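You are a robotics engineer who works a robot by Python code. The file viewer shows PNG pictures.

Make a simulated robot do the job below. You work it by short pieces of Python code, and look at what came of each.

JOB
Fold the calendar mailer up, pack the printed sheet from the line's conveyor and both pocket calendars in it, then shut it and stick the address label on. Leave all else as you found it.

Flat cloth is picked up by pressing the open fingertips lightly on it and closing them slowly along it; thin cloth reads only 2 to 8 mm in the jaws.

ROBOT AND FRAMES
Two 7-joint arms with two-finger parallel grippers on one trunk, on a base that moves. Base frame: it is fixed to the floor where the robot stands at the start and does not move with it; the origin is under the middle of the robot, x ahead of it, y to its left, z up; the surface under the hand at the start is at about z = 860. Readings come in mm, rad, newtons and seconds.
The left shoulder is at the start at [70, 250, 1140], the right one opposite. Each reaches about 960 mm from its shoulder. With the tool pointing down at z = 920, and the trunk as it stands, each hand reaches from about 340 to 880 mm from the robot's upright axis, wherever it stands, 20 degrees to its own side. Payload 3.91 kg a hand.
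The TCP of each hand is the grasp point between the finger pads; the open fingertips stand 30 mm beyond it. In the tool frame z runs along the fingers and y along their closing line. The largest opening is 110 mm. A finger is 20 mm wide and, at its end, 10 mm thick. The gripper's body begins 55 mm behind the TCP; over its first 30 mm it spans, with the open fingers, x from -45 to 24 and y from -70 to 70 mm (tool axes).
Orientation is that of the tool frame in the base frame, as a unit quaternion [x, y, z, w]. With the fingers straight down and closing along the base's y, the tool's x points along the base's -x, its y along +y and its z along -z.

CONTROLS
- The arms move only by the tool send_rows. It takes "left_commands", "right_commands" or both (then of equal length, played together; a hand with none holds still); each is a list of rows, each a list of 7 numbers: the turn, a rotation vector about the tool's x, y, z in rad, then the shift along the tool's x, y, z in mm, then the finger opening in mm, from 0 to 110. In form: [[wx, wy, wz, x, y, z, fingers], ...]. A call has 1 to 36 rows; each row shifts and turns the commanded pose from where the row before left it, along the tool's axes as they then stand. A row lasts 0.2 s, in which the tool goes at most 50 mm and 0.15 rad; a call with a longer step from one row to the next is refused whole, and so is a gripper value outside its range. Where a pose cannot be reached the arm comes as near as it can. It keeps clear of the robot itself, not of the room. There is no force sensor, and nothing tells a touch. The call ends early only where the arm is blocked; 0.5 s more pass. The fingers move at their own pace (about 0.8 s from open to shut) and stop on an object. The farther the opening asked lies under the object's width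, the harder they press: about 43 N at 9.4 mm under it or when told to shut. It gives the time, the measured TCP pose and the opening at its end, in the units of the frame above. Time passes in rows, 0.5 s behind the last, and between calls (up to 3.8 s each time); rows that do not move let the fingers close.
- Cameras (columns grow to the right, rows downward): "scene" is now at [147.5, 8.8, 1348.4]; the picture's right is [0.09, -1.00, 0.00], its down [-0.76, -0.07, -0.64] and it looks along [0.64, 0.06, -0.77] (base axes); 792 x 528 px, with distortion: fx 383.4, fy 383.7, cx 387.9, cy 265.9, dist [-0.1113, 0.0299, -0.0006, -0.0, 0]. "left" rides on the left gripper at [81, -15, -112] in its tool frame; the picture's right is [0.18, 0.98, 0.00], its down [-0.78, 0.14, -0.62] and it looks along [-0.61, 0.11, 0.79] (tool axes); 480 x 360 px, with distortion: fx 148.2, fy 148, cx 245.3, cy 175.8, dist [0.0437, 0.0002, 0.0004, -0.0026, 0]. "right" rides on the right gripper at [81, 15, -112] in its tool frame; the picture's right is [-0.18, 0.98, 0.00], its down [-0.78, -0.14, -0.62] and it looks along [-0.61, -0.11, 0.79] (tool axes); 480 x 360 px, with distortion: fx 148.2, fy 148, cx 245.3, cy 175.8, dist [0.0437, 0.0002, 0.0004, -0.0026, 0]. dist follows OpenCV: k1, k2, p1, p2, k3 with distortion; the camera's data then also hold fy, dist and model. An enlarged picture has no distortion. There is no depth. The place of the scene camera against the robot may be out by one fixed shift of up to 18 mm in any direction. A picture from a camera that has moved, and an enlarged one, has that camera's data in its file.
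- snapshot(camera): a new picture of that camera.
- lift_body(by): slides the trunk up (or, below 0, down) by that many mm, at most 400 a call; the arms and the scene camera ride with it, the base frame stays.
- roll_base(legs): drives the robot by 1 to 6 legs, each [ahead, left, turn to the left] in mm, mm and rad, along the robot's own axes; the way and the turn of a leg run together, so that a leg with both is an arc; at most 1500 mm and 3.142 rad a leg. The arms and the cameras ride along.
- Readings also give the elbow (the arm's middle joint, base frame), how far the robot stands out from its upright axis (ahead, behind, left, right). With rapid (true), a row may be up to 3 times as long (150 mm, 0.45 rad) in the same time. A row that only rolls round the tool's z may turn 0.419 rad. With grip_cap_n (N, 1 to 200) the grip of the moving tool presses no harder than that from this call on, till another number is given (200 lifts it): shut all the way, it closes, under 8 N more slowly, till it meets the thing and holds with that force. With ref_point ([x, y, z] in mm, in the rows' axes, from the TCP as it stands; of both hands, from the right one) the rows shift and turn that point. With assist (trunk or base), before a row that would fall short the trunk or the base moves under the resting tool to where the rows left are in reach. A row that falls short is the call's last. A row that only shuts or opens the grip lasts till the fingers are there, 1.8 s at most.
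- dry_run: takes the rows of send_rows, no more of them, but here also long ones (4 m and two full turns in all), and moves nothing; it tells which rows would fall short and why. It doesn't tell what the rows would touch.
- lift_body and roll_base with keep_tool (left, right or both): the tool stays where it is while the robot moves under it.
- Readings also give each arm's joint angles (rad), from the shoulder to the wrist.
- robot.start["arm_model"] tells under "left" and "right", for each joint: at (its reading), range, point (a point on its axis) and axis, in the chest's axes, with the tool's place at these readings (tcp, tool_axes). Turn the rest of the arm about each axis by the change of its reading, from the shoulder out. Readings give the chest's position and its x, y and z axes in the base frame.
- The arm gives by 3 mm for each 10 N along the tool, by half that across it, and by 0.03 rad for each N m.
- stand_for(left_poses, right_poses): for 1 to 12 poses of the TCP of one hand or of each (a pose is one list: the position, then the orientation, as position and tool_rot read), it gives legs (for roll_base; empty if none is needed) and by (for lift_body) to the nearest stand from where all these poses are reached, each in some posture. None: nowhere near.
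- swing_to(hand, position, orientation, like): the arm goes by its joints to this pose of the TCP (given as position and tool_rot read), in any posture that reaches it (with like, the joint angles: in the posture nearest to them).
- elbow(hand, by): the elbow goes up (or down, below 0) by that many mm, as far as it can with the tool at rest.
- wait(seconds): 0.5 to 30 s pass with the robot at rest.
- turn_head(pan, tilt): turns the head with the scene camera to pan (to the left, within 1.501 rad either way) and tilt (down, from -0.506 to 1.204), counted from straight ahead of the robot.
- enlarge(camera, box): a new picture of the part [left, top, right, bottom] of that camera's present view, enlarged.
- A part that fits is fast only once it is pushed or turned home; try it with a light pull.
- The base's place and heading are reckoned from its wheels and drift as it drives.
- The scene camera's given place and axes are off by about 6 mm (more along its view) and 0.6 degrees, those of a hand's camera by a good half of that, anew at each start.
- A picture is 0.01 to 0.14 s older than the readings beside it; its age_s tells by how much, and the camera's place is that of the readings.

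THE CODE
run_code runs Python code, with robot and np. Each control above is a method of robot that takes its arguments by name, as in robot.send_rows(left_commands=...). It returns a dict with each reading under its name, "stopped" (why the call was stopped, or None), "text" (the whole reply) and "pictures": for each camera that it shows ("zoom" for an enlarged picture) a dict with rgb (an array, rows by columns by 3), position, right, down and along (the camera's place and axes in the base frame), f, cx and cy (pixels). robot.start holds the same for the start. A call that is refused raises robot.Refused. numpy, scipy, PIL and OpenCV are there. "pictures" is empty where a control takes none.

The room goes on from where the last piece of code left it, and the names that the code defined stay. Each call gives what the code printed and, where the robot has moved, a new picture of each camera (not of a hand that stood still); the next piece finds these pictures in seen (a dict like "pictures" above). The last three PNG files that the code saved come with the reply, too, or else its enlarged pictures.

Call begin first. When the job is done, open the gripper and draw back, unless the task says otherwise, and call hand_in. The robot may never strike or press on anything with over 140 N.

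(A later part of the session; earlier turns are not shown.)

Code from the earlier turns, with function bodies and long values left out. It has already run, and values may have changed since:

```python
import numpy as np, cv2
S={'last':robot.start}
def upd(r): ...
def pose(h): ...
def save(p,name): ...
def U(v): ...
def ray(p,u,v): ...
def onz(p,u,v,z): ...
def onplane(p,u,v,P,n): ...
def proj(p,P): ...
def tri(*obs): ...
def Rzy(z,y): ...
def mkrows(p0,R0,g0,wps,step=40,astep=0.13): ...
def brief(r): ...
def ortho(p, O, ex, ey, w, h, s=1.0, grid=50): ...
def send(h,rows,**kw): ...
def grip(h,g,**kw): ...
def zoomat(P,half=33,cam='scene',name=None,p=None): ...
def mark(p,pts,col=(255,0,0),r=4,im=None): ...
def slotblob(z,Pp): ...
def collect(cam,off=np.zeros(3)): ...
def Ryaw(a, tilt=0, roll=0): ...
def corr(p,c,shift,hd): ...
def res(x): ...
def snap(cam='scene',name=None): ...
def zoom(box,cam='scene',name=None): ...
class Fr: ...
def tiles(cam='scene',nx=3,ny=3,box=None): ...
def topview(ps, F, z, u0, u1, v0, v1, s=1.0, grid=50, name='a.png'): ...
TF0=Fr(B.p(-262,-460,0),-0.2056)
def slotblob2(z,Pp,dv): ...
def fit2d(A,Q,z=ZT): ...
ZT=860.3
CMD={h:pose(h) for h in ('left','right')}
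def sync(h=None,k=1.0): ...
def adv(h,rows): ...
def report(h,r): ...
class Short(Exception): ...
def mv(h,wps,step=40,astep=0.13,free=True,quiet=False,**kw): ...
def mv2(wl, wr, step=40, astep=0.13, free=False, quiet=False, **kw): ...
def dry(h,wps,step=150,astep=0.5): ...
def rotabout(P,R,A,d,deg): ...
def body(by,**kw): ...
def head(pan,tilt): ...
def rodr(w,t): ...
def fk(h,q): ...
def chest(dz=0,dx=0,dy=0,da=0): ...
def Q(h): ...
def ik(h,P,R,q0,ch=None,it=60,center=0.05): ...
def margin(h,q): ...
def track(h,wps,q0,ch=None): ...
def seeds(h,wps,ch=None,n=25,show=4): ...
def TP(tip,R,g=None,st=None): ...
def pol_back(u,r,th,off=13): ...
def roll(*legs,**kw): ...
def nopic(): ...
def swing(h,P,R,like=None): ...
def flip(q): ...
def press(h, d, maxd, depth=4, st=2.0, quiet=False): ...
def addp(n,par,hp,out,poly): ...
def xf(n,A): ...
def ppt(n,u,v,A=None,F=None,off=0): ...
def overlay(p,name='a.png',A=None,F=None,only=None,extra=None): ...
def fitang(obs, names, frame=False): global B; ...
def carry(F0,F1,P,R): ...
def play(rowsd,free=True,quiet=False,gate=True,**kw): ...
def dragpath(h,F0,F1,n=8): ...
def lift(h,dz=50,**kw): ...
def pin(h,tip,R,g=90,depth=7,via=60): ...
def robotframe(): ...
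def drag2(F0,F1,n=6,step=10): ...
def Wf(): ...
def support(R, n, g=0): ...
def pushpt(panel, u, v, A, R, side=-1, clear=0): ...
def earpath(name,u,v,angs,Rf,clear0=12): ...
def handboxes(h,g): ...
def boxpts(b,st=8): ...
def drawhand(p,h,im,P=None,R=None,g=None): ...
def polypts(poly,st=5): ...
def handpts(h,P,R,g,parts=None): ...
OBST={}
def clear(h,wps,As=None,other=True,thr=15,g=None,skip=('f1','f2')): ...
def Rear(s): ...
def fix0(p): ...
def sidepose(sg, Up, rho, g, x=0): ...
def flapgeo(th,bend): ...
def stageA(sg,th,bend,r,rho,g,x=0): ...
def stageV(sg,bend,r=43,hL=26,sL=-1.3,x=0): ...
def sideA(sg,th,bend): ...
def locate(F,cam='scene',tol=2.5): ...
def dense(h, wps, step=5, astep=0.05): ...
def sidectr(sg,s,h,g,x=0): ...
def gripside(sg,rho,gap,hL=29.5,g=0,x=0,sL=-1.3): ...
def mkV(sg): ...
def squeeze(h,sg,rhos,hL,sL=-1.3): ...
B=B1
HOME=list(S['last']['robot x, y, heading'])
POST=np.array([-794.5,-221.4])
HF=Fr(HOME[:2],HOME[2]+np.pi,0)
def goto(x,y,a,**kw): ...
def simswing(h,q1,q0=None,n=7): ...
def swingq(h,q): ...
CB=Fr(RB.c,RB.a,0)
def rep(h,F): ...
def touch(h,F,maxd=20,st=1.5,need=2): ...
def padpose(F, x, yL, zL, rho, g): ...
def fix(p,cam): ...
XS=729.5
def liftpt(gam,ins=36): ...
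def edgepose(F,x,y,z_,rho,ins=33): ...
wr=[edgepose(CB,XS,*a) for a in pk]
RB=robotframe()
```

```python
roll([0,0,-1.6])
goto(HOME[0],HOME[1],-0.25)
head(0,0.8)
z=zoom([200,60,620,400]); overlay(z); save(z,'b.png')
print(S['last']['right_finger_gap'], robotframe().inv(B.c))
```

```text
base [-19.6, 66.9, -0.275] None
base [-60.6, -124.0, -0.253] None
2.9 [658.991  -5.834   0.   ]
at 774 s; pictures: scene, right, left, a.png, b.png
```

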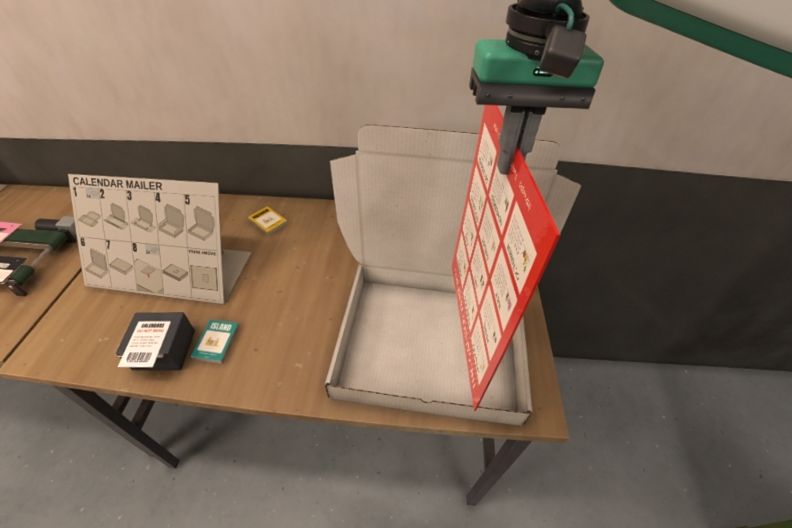

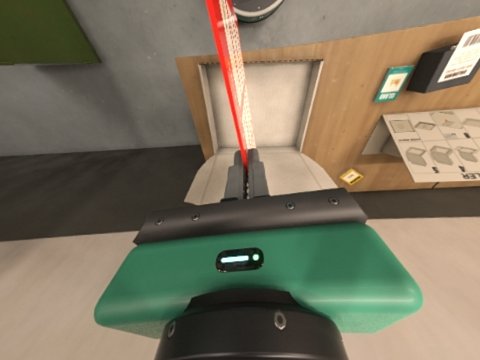

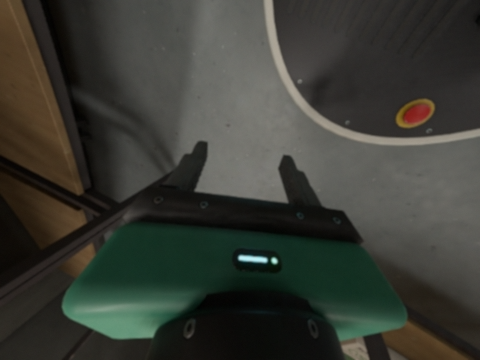

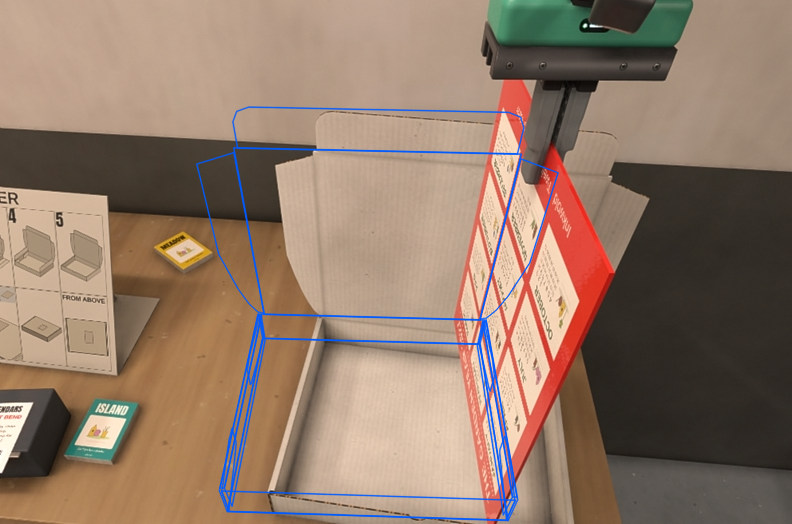

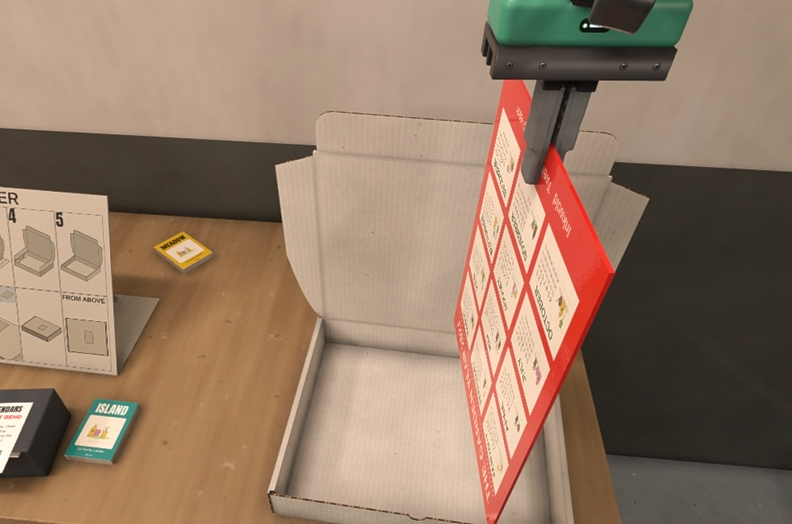

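```python
import inspect
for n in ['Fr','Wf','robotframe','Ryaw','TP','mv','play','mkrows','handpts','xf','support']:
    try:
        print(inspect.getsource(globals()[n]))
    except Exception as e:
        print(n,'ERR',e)
print(list(OBST.keys()), B.c,B.a, TF0.c,TF0.a, POST, HOME)
p=snap('scene','a.png')
z=zoom([200,60,620,400],'scene','b.png')
```

```text
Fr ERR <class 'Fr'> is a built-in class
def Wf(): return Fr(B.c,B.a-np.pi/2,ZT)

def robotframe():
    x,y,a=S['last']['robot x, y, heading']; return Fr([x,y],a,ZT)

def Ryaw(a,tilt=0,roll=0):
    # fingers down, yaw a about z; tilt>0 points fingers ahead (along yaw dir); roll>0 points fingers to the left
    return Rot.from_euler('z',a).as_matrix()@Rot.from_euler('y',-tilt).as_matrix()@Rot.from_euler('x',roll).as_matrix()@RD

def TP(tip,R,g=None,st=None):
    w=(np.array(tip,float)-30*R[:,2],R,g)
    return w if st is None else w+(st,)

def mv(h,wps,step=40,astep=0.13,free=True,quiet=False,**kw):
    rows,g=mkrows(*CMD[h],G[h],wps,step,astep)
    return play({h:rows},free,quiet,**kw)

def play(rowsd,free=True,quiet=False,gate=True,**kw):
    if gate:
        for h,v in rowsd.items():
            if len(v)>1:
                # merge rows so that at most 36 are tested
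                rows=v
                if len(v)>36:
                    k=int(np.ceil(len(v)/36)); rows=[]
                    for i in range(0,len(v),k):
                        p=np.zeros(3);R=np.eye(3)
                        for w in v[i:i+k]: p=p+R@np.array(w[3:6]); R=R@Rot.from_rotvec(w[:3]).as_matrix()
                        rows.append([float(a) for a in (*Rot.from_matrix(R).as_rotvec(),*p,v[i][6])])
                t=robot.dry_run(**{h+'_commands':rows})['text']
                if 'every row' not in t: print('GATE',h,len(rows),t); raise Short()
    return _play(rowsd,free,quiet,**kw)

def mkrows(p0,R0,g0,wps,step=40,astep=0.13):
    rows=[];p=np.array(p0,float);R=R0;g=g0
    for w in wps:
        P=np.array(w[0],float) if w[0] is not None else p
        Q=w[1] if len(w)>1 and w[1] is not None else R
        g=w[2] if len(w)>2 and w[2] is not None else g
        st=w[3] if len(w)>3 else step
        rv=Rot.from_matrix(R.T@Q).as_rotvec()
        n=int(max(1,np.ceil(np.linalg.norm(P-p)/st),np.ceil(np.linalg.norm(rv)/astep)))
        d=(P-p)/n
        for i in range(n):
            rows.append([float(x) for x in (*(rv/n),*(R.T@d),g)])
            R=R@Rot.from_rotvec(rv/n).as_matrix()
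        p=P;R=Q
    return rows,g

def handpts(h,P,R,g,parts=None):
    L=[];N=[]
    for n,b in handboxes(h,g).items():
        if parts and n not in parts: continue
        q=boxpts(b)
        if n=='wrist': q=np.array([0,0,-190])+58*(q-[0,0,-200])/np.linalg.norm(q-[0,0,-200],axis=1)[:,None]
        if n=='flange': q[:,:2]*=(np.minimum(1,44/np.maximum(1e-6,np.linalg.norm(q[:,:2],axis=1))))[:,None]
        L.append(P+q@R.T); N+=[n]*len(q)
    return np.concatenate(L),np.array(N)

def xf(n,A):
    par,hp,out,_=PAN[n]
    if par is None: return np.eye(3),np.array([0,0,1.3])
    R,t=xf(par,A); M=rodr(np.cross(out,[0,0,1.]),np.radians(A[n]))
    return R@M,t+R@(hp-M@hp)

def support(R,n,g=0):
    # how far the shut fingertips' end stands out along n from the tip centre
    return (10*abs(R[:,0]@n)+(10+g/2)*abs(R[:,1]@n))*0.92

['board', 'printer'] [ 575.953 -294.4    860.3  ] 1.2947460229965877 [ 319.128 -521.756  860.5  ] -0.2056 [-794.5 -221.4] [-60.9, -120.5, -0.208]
at 775 s; pictures: a.png, b.png
```

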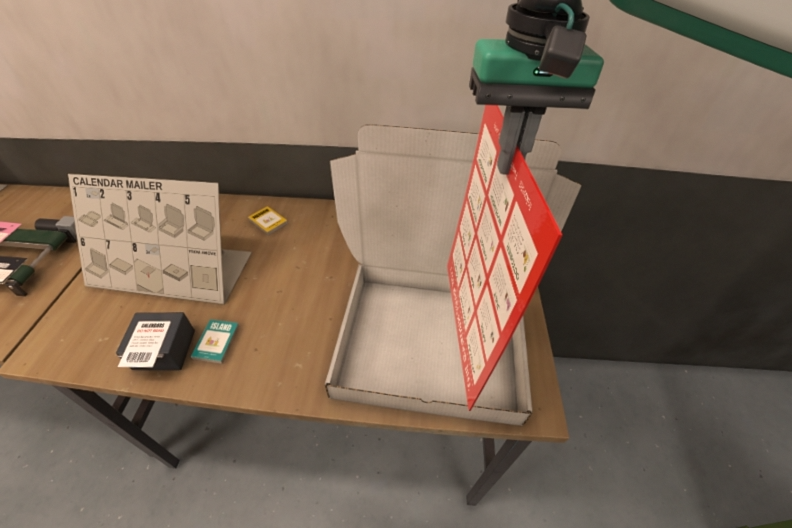

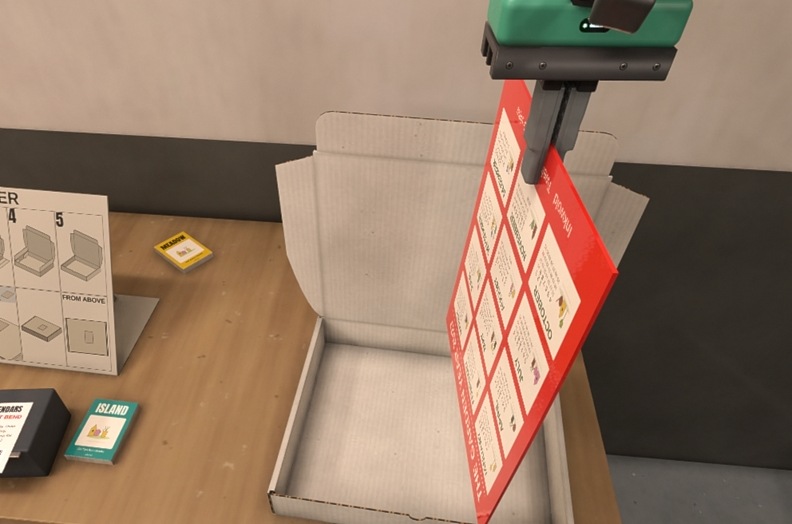

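```python
za=zoom([310,340,440,426],'scene','a.png')
zb=zoom([450,360,580,446],'scene','b.png')
zc=zoom([55,165,265,305],'scene','c.png')
```

```text
at 775 s; pictures: a.png, b.png, c.png
```

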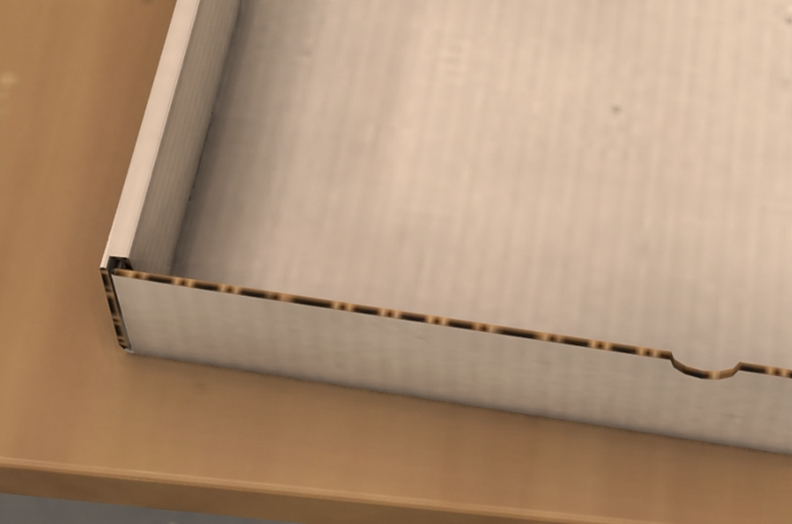

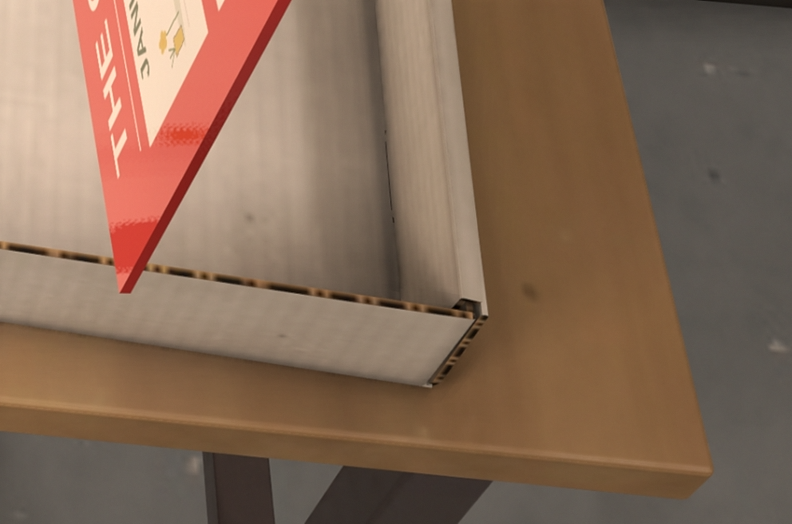

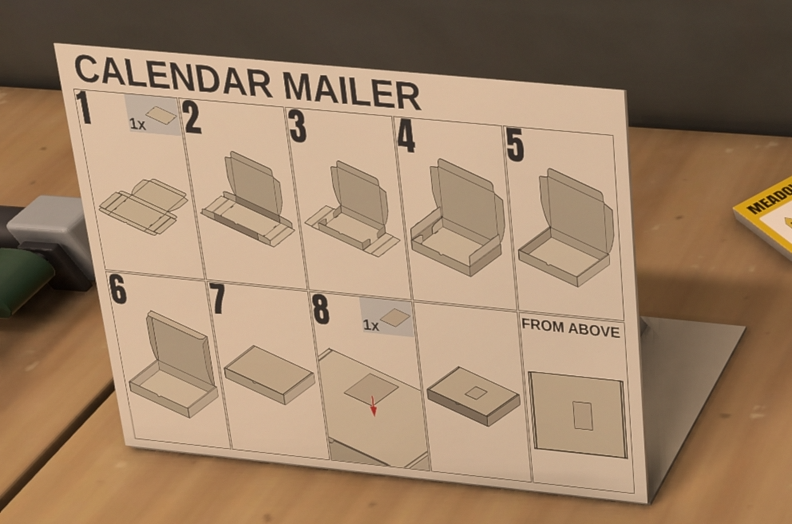

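```python
Bold=B; TFold=TF0
obs=[(za,113,272,'front',196,227),(zb,474,316,'front',-196,227),(za,130,352,'front',198,165),(zb,432,386,'front',-198,165),(za,707,377,'front',0,219),
(z,321,318,'back',196,-228.5),(z,276,166,'dustF',242,-528),(z,649,199,'dustN',-242,-528)]
fitang(obs,['front','lid','dustF','dustN'],frame=True)
overlay(z,'a.png'); overlay(za,'b.png'); overlay(zb,'c.png')
c=onz(zb,710,470,ZT); print('corner',c, B.inv(c), Bold.inv(TFold.c))
e=onz(za,2,461,ZT); print('edge',e, np.arctan2(*(e-c)[[1,0]])-np.pi/2)
print(B.c,B.a-np.pi/2, robotframe().inv(B.c), robotframe().a)
```

```text
frame moved [-86.3  27.6] -0.1219
{'front': 89.2, 'lid': 0.2, 'dustF': 13.8, 'dustN': 13.5} res [ 0.7  0.7  0.7  0.5 -0.2  0.3 -0.2  0.5 -0.6 -1.4 -0.8 -1.3  0.1  0.   0.1  0. ]
corner [ 248.841 -568.719  860.3  ] [-290.642  178.32     0.   ] [-288.748  185.134    0.2  ]
edge [423.694 -76.103 860.3  ] -0.341076947433816
[ 525.863 -369.899  860.3  ] -0.3979719595716862 [629.394 -91.467   0.   ] -0.253
at 775 s; pictures: a.png, b.png, c.png
```

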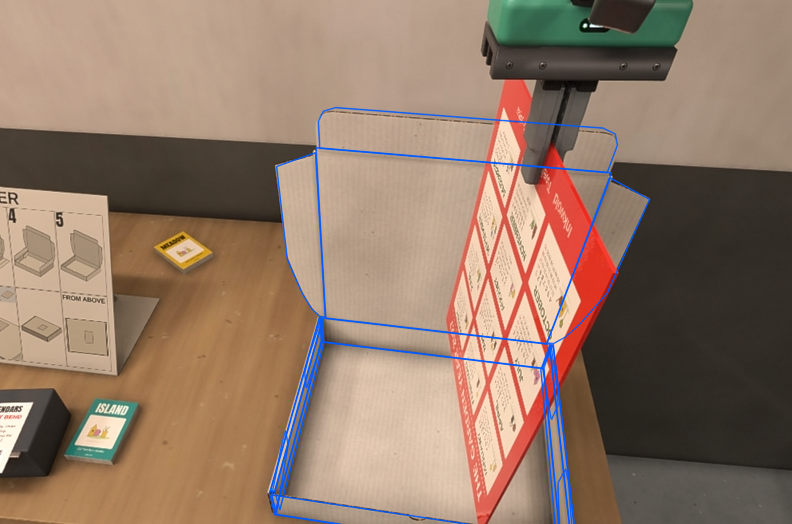

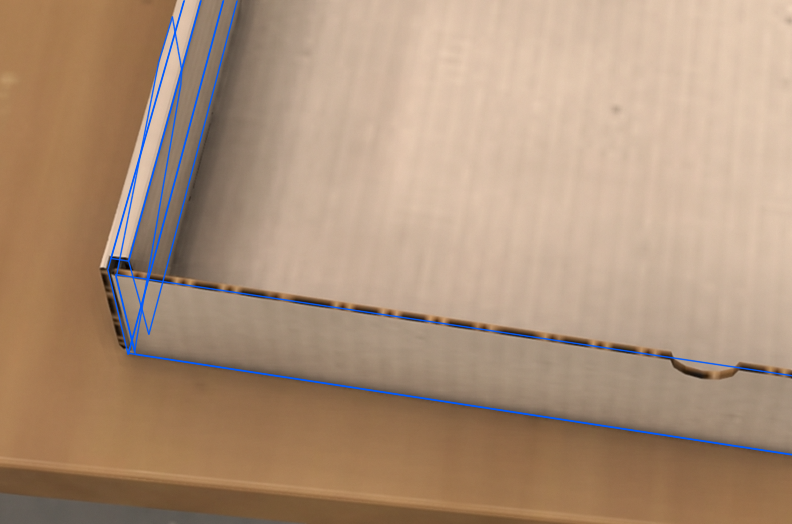

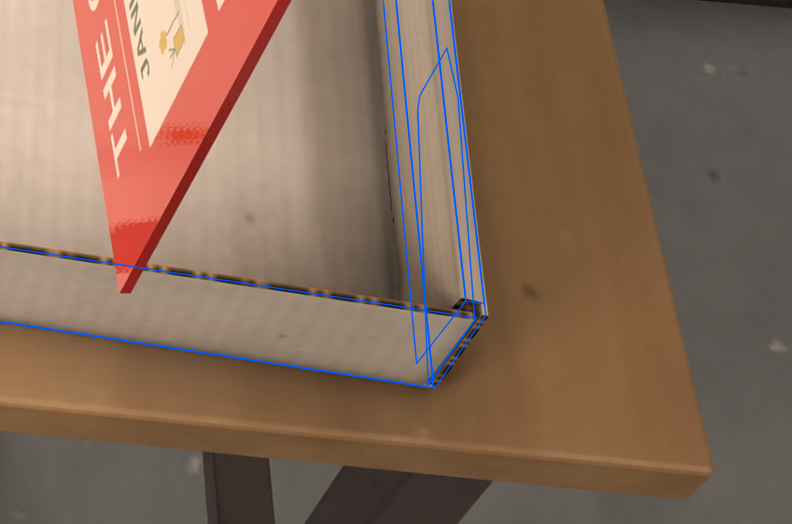

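```python
W=Wf()
TF0=Fr(c[:2],-0.335,ZT)
for k in OBST: OBST[k]=TF0.p(TFold.inv(OBST[k]))
POST=TF0.p(TFold.inv([*POST,ZT]))[:2]
print('post in robot',robotframe().inv([*POST,ZT]))
for pz,pts in ((zb,[(386,140),(392,218),(399,290)]),(za,[(210,120),(192,200),(174,268)])):
    for q in pts: print(W.inv(onz(pz,*q,ZT+3)).round(1))
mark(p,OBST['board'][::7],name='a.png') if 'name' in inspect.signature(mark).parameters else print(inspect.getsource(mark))
rep('right',W); rep('left',W)
r_=snap('right','b.png')
```

```text
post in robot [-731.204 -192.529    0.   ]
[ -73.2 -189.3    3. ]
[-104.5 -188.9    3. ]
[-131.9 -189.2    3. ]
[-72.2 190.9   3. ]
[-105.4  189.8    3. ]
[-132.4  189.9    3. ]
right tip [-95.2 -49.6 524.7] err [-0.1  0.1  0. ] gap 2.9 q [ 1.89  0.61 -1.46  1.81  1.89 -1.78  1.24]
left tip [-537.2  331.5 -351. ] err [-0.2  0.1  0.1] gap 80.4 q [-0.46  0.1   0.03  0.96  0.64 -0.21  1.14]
at 775 s; pictures: b.png
```

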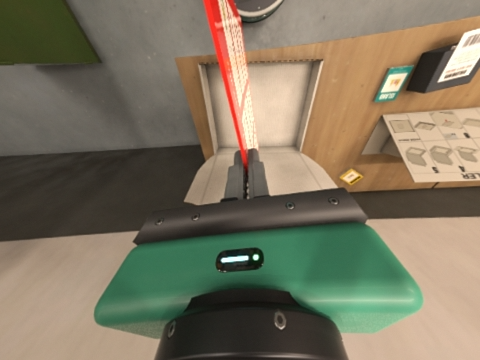

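```python
P,R=pose('right'); tip=P+30*R[:,2]
for nm,(pz,a,b) in dict(topnear=(z,616,272),botnear=(zb,122,292),botfar=(z,447,318),topedge=(z,552,148)).items():
    X=onplane(pz,a,b,tip,R[:,1]); print(nm,((X-tip)@R).round(1))
zd=zoom([430,220,520,280],'scene','a.png')
ze=zoom([520,200,610,260],'scene','b.png')
zr=zoom([150,0,360,140],'right','c.png')
```

```text
topnear [149.5   0.  -38.3]
botnear [120.7  -0.  377.8]
botfar [-214.3   -0.   380.6]
topedge [ 10.1  -0.  -33.4]
at 775 s; pictures: a.png, b.png, c.png
```

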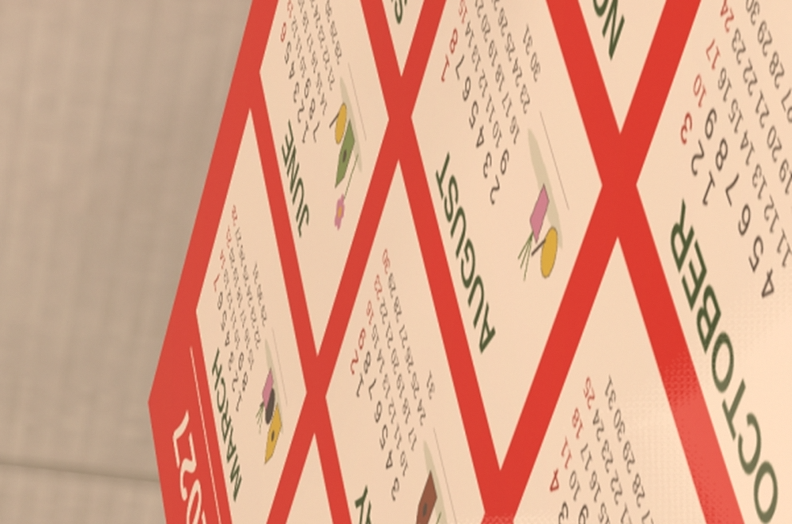

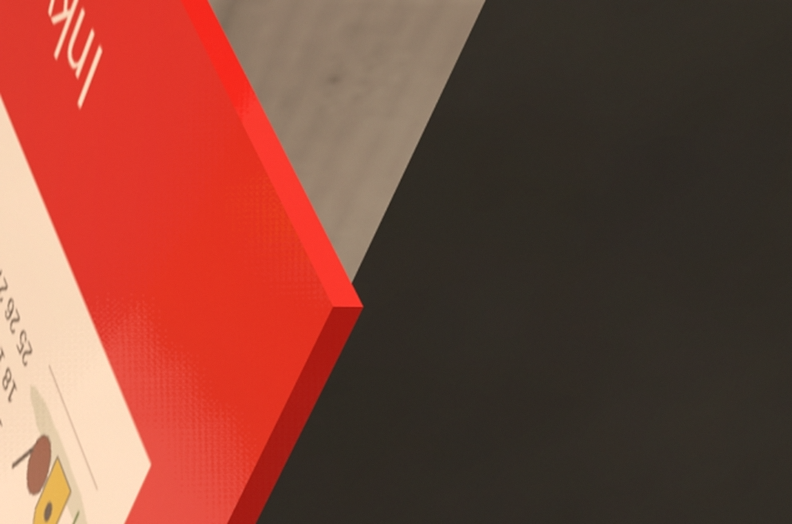

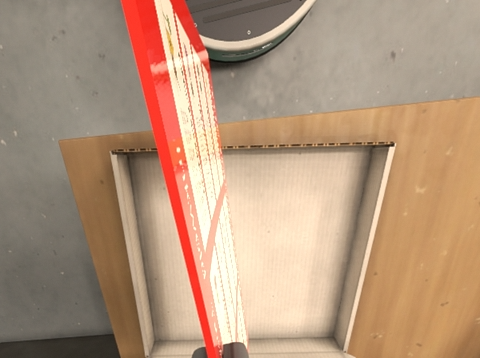

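```python
X,e=tri((zb,121,292),(zr,209,52)); print(((X-tip)@R).round(1),e)
for off in (0,-5,-10,-15,-20,-25,5,10,15,20):
    a=onplane(zb,121,292,tip+off*R[:,1],R[:,1]); b=onplane(zd,149,403,tip+off*R[:,1],R[:,1])
    print(off,((a-tip)@R).round(1),((b-tip)@R).round(1),np.linalg.norm(a-b).round(1))
print(((onplane(ze,333,306,tip+1.5*R[:,1],R[:,1])-tip)@R).round(1))
print(R@np.array([0,1,0]))
```

```text
[147.2  16.  312.7] [0.9, 0.9]
0 [120.2  -0.  379.1] [-219.6    0.   388.8] 339.9
-5 [111.1  -5.  400.9] [-240.7   -5.   411. ] 352.0
-10 [102.1 -10.  422.8] [-261.8  -10.   433.3] 364.0
-15 [ 93.1 -15.  444.7] [-282.8  -15.   455.5] 376.1
-20 [ 84.1 -20.  466.5] [-303.9  -20.   477.7] 388.1
-25 [ 75.1 -25.  488.4] [-324.9  -25.   499.9] 400.2
5 [129.2   5.  357.2] [-198.6    5.   366.6] 327.9
10 [138.2  10.  335.3] [-177.5   10.   344.4] 315.9
15 [147.2  15.  313.5] [-156.5   15.   322.2] 303.8
20 [156.2  20.  291.6] [-135.4   20.   300. ] 291.8
[149.6   1.5 -37.9]
[0.242 0.97  0.003]
at 775 s; pictures: none, as the robot has not moved
```

```python
from scipy.optimize import minimize
def elast(h,rho,th0=None,Lb=100.,L=319.,N=24):
    ds=L/N; r0=np.radians(rho)
    def shape(th): return np.cumsum(ds*np.sin(th)),h-np.cumsum(ds*np.cos(th))
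    def E(th):
        y,zz=shape(th); d=np.diff(np.r_[r0,th]); wgt=np.r_[2,np.ones(N-1)]
        return (0.5*Lb**3*np.sum(wgt*d**2)/ds+ds*np.sum(zz)+50*np.sum(np.minimum(zz,0)**2))/1e3
    s=minimize(E,np.full(N,r0) if th0 is None else th0,method='BFGS'); y,zz=shape(s.x)
    return s.x,y,zz
tab=[]; th=None
for h,rho in [(335,8),(320,10),(305,12),(285,15),(260,19),(230,23),(200,28),(170,33),(140,39),(110,46),(85,52),(60,57)]:
    th,y,zz=elast(h,rho,th); tab.append((h,rho,y[-1]))
    print(h,rho,'end y',y[-1].round(1),'z',zz[-1].round(1),'endang',np.degrees(th[-1]).round(0),'first',np.degrees(th[2]).round(0),'on floor',int((zz<0.5).sum()))
```

```text
335 8 end y 9.7 z 16.3 endang 0.0 first 5.0 on floor 0
320 10 end y 12.1 z 1.5 endang 1.0 first 6.0 on floor 0
305 12 end y 82.4 z -1.0 endang 27.0 first 9.0 on floor 1
285 15 end y 126.1 z -1.1 endang 44.0 first 12.0 on floor 1
260 19 end y 162.3 z -1.1 endang 59.0 first 16.0 on floor 1
230 23 end y 193.2 z -1.2 endang 73.0 first 19.0 on floor 1
200 28 end y 217.4 z -1.2 endang 84.0 first 24.0 on floor 2
170 33 end y 240.0 z -0.5 endang 90.0 first 29.0 on floor 4
140 39 end y 262.5 z -0.2 endang 90.0 first 35.0 on floor 6
110 46 end y 281.9 z -0.1 endang 90.0 first 43.0 on floor 8
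85 52 end y 295.1 z -0.1 endang 90.0 first 51.0 on floor 10
60 57 end y 305.4 z -0.1 endang 90.0 first 58.0 on floor 12
at 775 s; pictures: none, as the robot has not moved
```

```python
def layp(y,h,rho,x=0,g=0): return TP(W.p([x,y,h+3]),W.R@Ryaw(0,0,np.radians(rho)),g)
lay=[layp(140,335,8),layp(146,319,10),layp(122,312,11),layp(96,305,12),layp(53,285,15),layp(17,260,19),layp(-13,230,23),layp(-37,200,28),layp(-60,170,33),layp(-82,140,39),layp(-101,110,46),layp(-114,85,52),layp(-125,62,56)]
pre=[layp(-30,500,0,x=-60),layp(100,420,4,x=-5)]
dry('right',pre+lay)
clear('right',[layp(-125,62,56,g=24)],other=False,thr=30,skip=())
mv('right',pre,step=15,astep=0.04)
robot.wait(seconds=1.5)
p=snap('scene','a.png'); r_=snap('right','b.png')
```

```text
right 16 rows: every row is in reach
right clear: {'outN': (14, 'f2u', 0), 'topN': (11, 'f2u', 0), 'inN': (11, 'f2u', 0)}
right B [ 99.5   6.2 452.6] err [ 1.6  1.2 -0.3] rot [-0.     0.    -0.005] gap 2.9 q [ 1.7   0.26 -1.55  1.38  1.7  -1.58  1.28] t 778.8
at 781 s; pictures: scene, right, a.png, b.png
```

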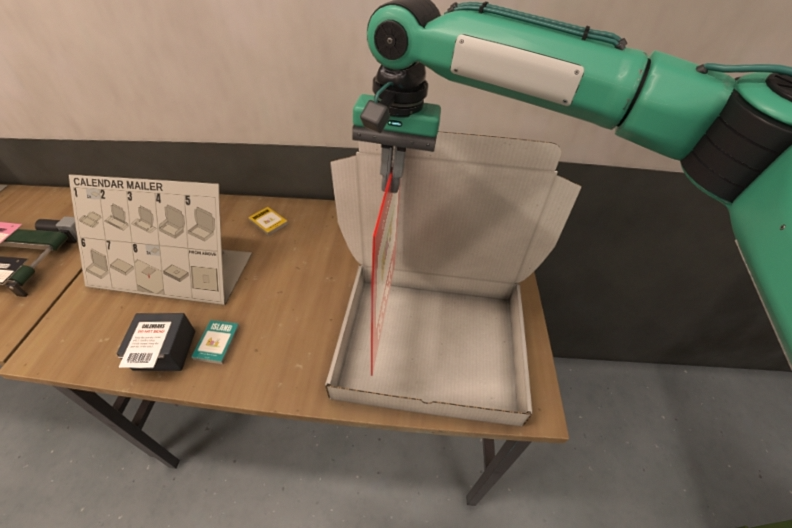

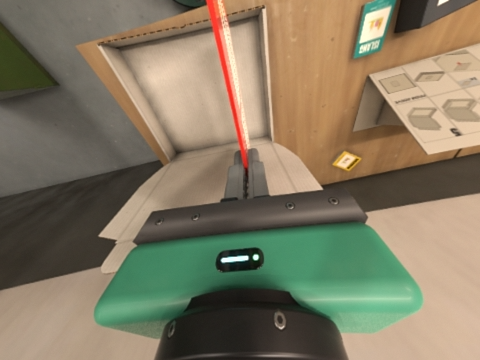

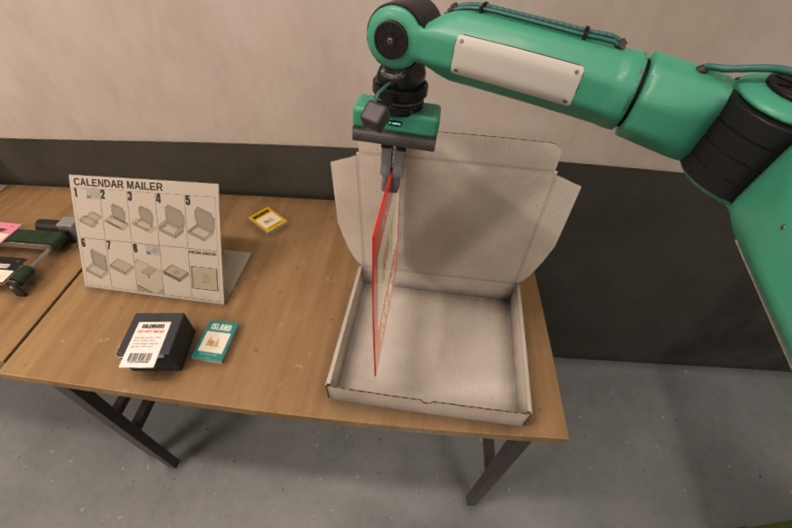

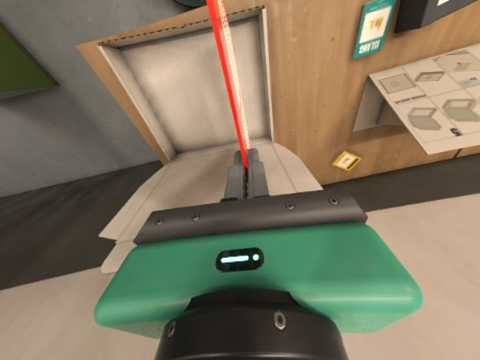

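```python
mv('right',[layp(125,370,8,x=0),layp(148,335,12)],step=8,astep=0.03)
robot.wait(seconds=3)
p=snap('scene'); za=zoom([290,260,500,420],'scene','a.png'); zr=zoom([120,0,360,180],'right','b.png')
```

```text
right B [142.1   0.6 367.2] err [ 0.3  0.6 -0.1] rot [-0.003  0.     0.001] gap 2.9 q [ 1.57  0.22 -1.57  1.35  1.63 -1.37  1.27] t 785.1
at 788 s; pictures: scene, right, a.png, b.png
```

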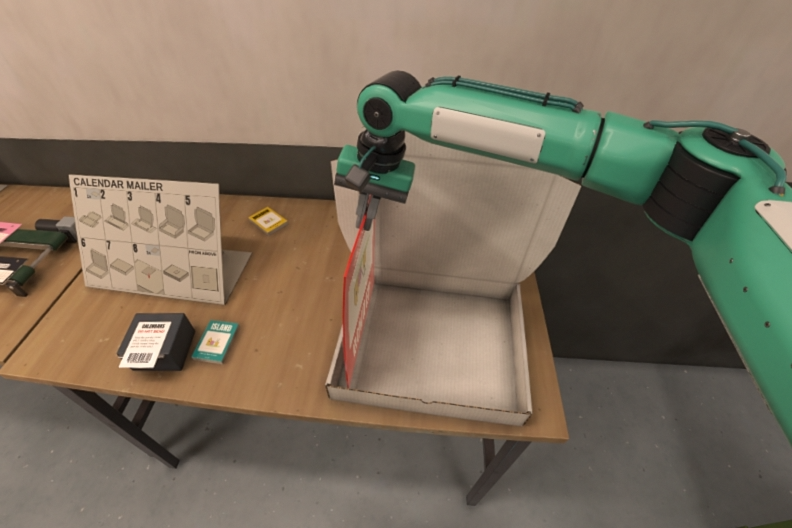

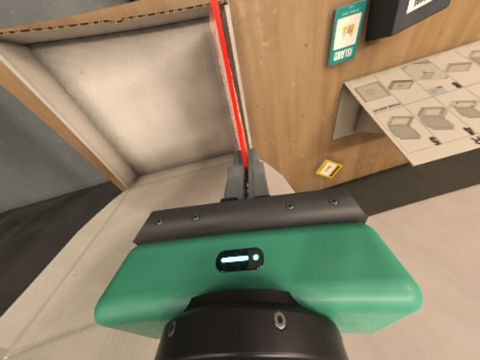

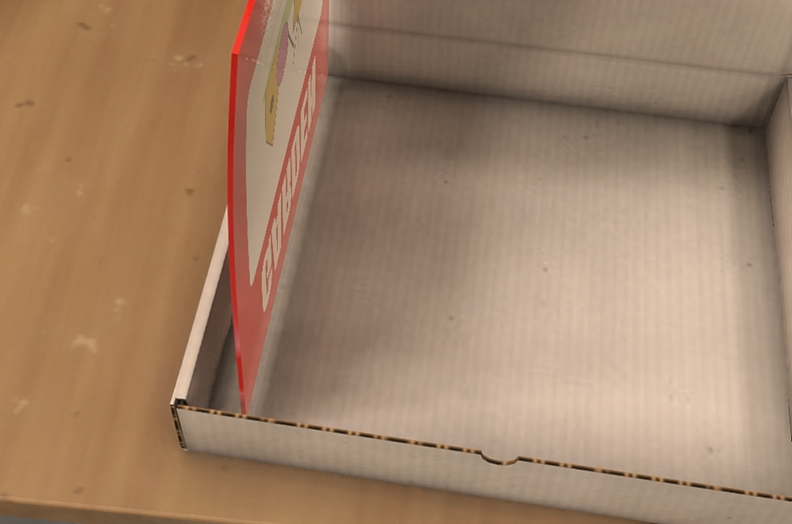

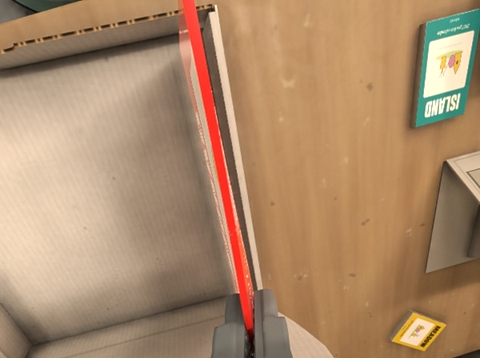

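```python
for q in [(248,410),(325,85)]: print(W.inv(onz(za,*q,ZT+20)).round(1))
mv('right',[layp(160,326,12),layp(162,318,12)],step=4,astep=0.03,quiet=True)
mv('right',[layp(130,313,12),layp(100,305,13),layp(55,285,15),layp(17,260,19)],step=8,astep=0.03)
p=snap('scene'); za=zoom([290,230,530,420],'scene','a.png'); zr=zoom([120,0,360,180],'right','b.png')
```

```text
[-140.5  161.3   20. ]
[138.6 161.3  20. ]
right B [  5.9  -0.5 290.8] err [-1.3 -0.5 -0.6] rot [0.003 0.    0.002] gap 2.9 q [ 1.43  0.59 -1.58  1.6   1.59 -1.18  1.13] t 794.6
at 795 s; pictures: scene, right, a.png, b.png
```

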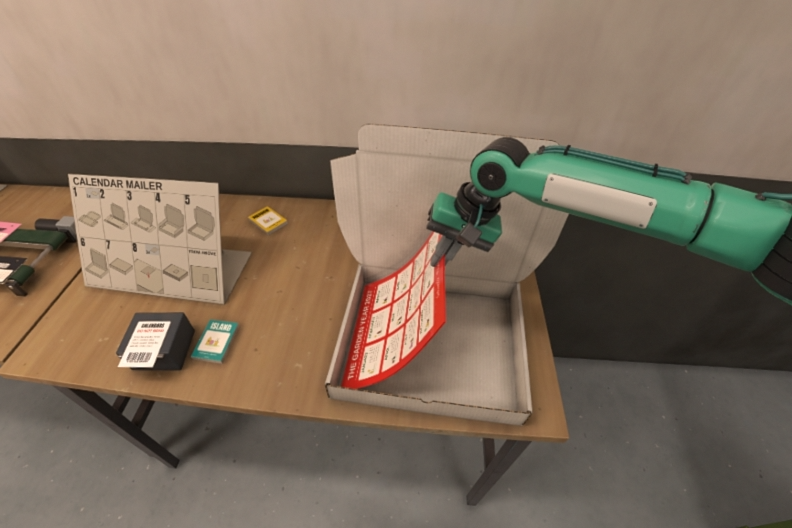

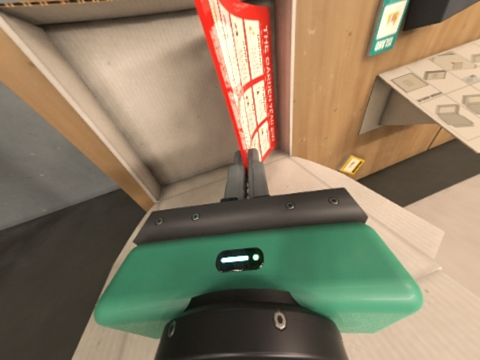

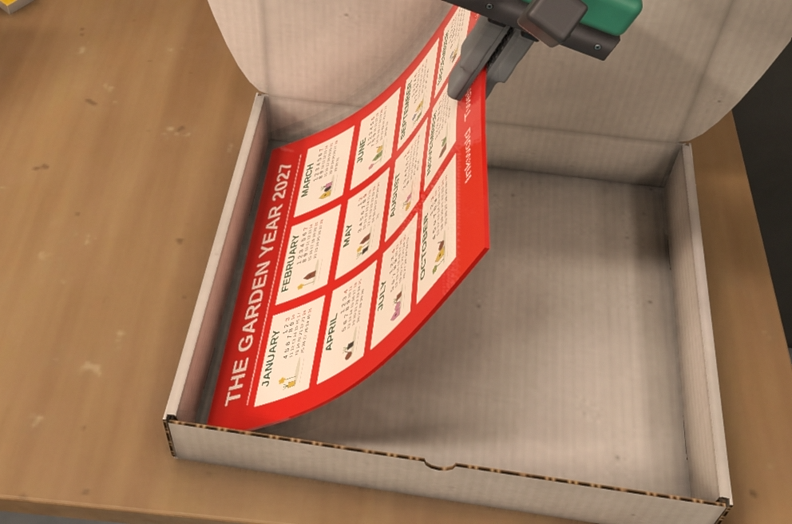

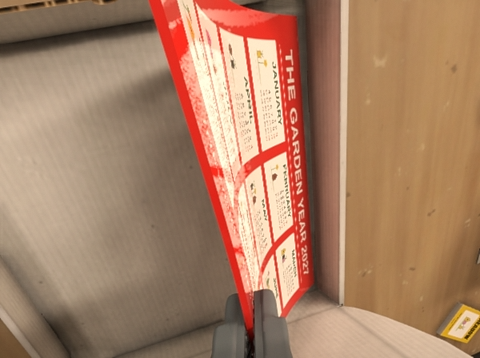

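```python
for pz,q in [(za,(208,420)),(za,(273,149)),(zr,(297,17)),(zr,(313,284))]: print(W.inv(onz(pz,*q,ZT+5)).round(1))
mv('right',[layp(-11,230,23),layp(-34,200,28),layp(-56,170,33),layp(-78,140,39),layp(-97,110,46)],step=8,astep=0.03)
p=snap('scene'); za=zoom([310,250,570,430],'scene','a.png'); zr=zoom([120,0,360,180],'right','b.png')
```

```text
[-132.5  180.5    5. ]
[151. 184.   5.]
[-147.1  182.5    5. ]
[151.7 183.4   5. ]
right B [-118.4   -0.6  134.9] err [ 0.1 -0.6  1.1] rot [0.004 0.001 0.002] gap 2.9 q [ 0.95  0.85 -1.39  1.45  1.99 -0.79  0.33] t 801.4
at 801 s; pictures: scene, right, a.png, b.png
```

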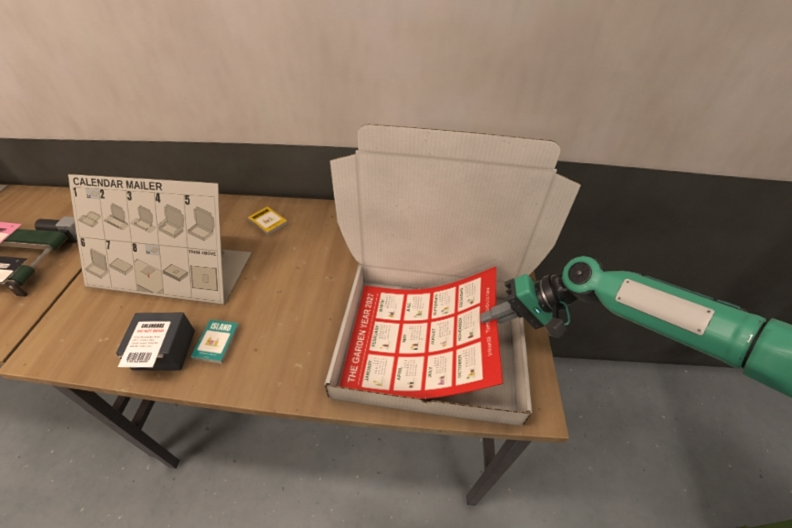

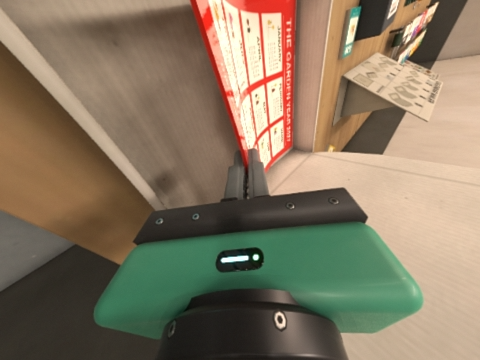

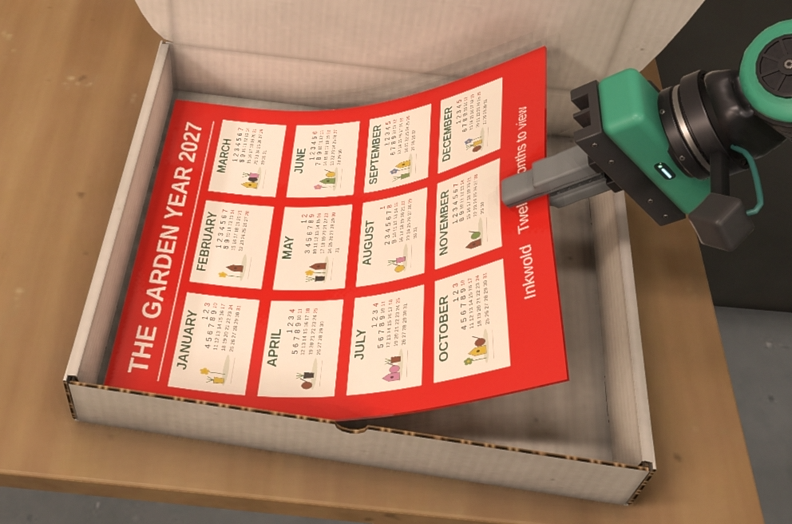

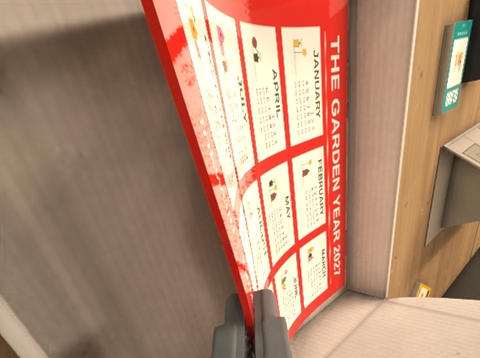

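```python
print(W.inv(onz(za,175,101,ZT+5)).round(1), W.inv(onz(za,105,383,ZT+5)).round(1))
mv('right',[layp(-110,85,51),layp(-121,62,54)],step=6,astep=0.03)
P,R=CMD['right']
mv('right',[(P,R,16)],free=False,quiet=True,grip_cap_n=200)
mv('right',[(P-50*R[:,2],R,16)],step=6,free=False)
robot.wait(seconds=1)
p=snap('scene'); za=zoom([310,250,570,430],'scene','a.png')
```

```text
[148.5 186.3   5. ] [-134.6  184.1    5. ]
right B [-144.1   -0.3   82.2] err [ 1.1 -0.3 -0.4] rot [-0.005 -0.001 -0.   ] gap 2.9 q [ 0.76  0.81 -1.23  1.28  2.2  -0.84 -0.02] t 804.1
right B [-185.7   -0.   113.5] err [-0.5  0.1  1.7] rot [-0.003  0.     0.   ] gap 16.0 q [ 0.79  0.9  -1.23  1.33  2.24 -0.89 -0.02] t 806.7
at 808 s; pictures: scene, right, a.png
```

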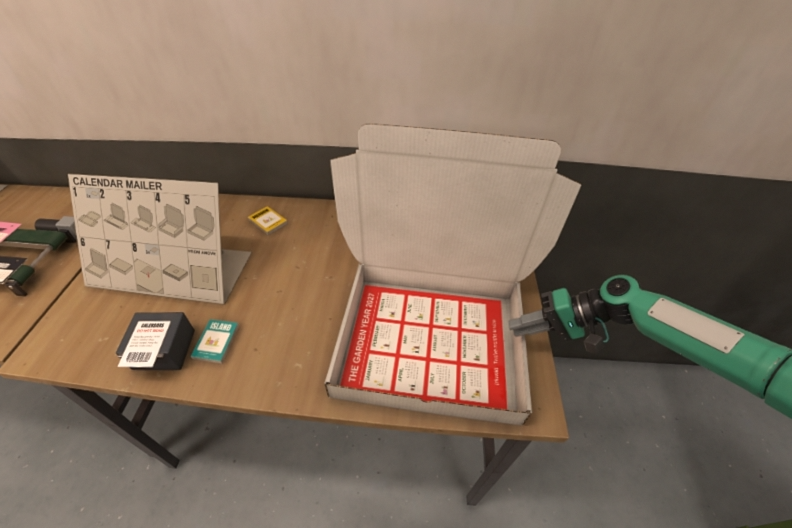

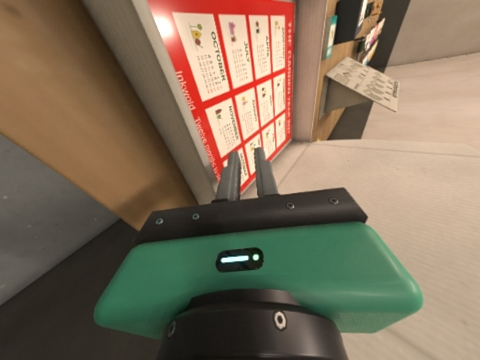

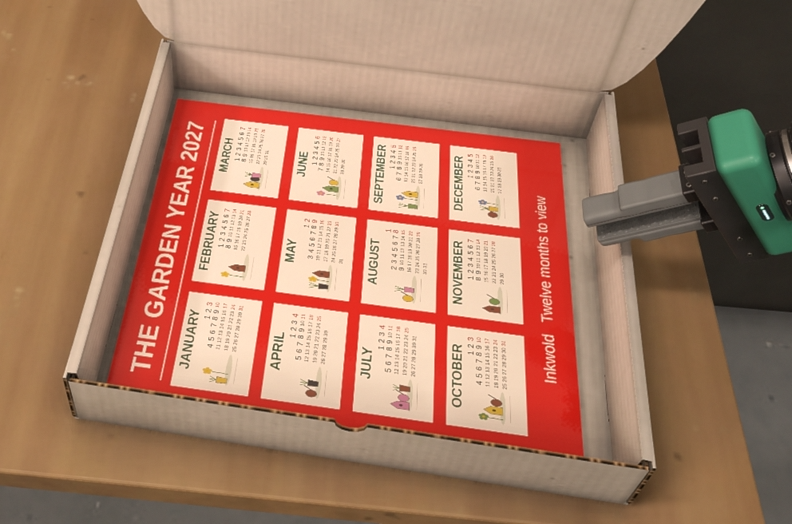

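```python
mv('right',[TP(W.p([-20,-190,170]),W.R@Ryaw(0,0,0.8),16),TP(W.p([-90,-200,330]),W.R@Ryaw(0,0,0.1),80)],step=30)
print(S['last']['text'])
RB=robotframe(); print('table corner',RB.inv(TF0.c),TF0.a-RB.a); P,R=pose('left'); print(RB.inv(P)+[0,0,ZT],(RB.R.T@R).round(2))
```

```text
right B [-203.5   89.8  360.2] err [-0.5 -0.2  0.3] rot [ 0.002  0.    -0.005] gap 80.5 q [ 1.44  1.07 -1.41  2.04  1.57 -1.54  1.11] t 810.2
clock: 810.2
left_position: [149.7, 148.0, 538.5]
left_tool_rot: [-0.658, 0.734, -0.147, 0.078]
left_finger_gap: 80.4
left_joint angles: [-0.466, 0.094, 0.037, 0.981, 0.627, -0.218, 1.147]
left_elbow: [-77.7, 179.9, 1050.2]
right_position: [364.2, -522.7, 1220.5]
right_tool_rot: [0.2, 0.978, 0.049, 0.009]
right_finger_gap: 80.5
right_joint angles: [1.436, 1.072, -1.414, 2.037, 1.574, -1.545, 1.112]
right_elbow: [62.8, -764.1, 1387.9]
right joints allow a turn about the tool's z of: [1.745, -4.014]
trunk travel left (down, up): [-850.0, 90.0]
robot x, y, heading: [-60.6, -123.8, -0.253]
stands out: [563.0, 290.0, 376.0, 668.0]
chest position: [-58.5, -123.4, 1413.3]
chest axes: [[0.9688, -0.2477, -0.0017], [0.2477, 0.9688, 0.0003], [0.0016, -0.0008, 1.0]]
head pan, tilt: [-0.002, 0.798]
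table corner [ 410.957 -353.3      0.   ] -0.08200000000000002
[135.571 315.788 538.5  ] [[ 0.13 -0.94  0.33]
 [-0.99 -0.15 -0.03]
 [ 0.08 -0.32 -0.94]]
at 810 s; pictures: scene, right
```

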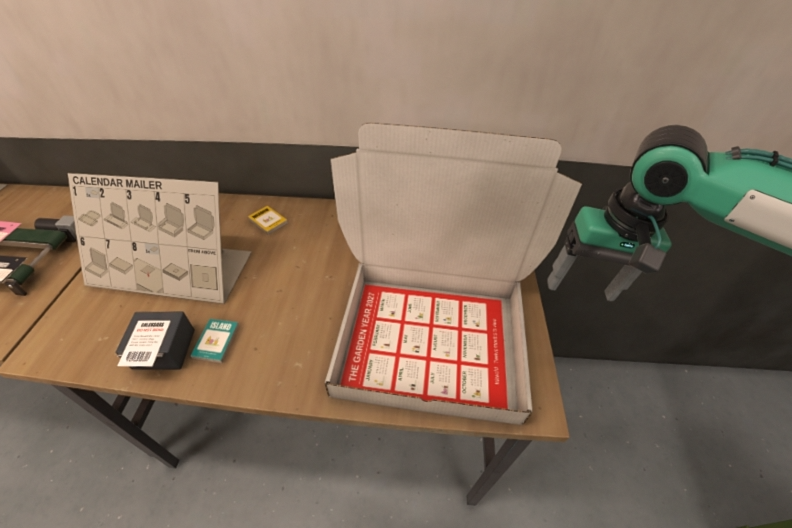

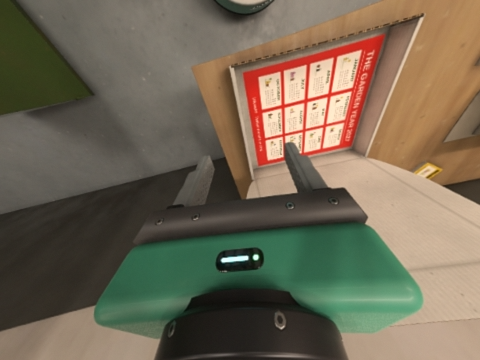

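```python
qh=np.array([-0.35,0.12,0,1.3,0.6,-0.3,1.2]); qm=np.array([0.6,0.7,-0.9,2.25,1.0,-0.8,1.0]); qw=np.array([2.18,1.08,-1.54,2.19,1.98,-1.72,0.86])
simswing('left',qh,n=3); print(); simswing('left',qm,qh); print(); simswing('left',qw,qm)
head(0,0.8); p=snap('scene')
```

```text
tcp [136. 315. 540.] wrist [ 73. 321. 719.] elbow [ -94.  289. 1049.]
 tcp [255. 306. 589.] wrist [162. 319. 754.] elbow [ -72.  294. 1041.]
 tcp [360. 294. 658.] wrist [240. 313. 804.] elbow [ -50.  298. 1034.]

 tcp [360. 294. 658.] wrist [240. 313. 804.] elbow [ -50.  298. 1034.]
 tcp [495. 244. 771.] wrist [354. 295. 888.] elbow [  12.  334. 1026.]
 tcp [572. 184. 893.] wrist [427. 266. 984.] elbow [  74.  369. 1031.]
 tcp [ 595.  122. 1007.] wrist [ 460.  235. 1078.] elbow [ 131.  402. 1049.]
 tcp [ 576.   69. 1098.] wrist [ 462.  207. 1161.] elbow [ 182.  435. 1078.]
 tcp [ 527.   33. 1161.] wrist [ 440.  187. 1228.] elbow [ 224.  467. 1116.]
 tcp [ 463.   17. 1196.] wrist [ 402.  177. 1278.] elbow [ 255.  497. 1161.]

 tcp [ 463.   17. 1196.] wrist [ 402.  177. 1278.] elbow [ 255.  497. 1161.]
 tcp [ 475.   39. 1223.] wrist [ 425.  183. 1336.] elbow [ 302.  516. 1227.]
 tcp [ 484.   74. 1257.] wrist [ 438.  193. 1397.] elbow [ 327.  533. 1301.]
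 tcp [ 487.  118. 1299.] wrist [ 441.  208. 1461.] elbow [ 329.  550. 1374.]
 tcp [ 478.  167. 1350.] wrist [ 432.  226. 1525.] elbow [ 312.  566. 1440.]
 tcp [ 456.  216. 1405.] wrist [ 412.  248. 1587.] elbow [ 279.  581. 1494.]
 tcp [ 418.  262. 1460.] wrist [ 379.  272. 1645.] elbow [ 234.  594. 1533.]
at 811 s; pictures: scene
```

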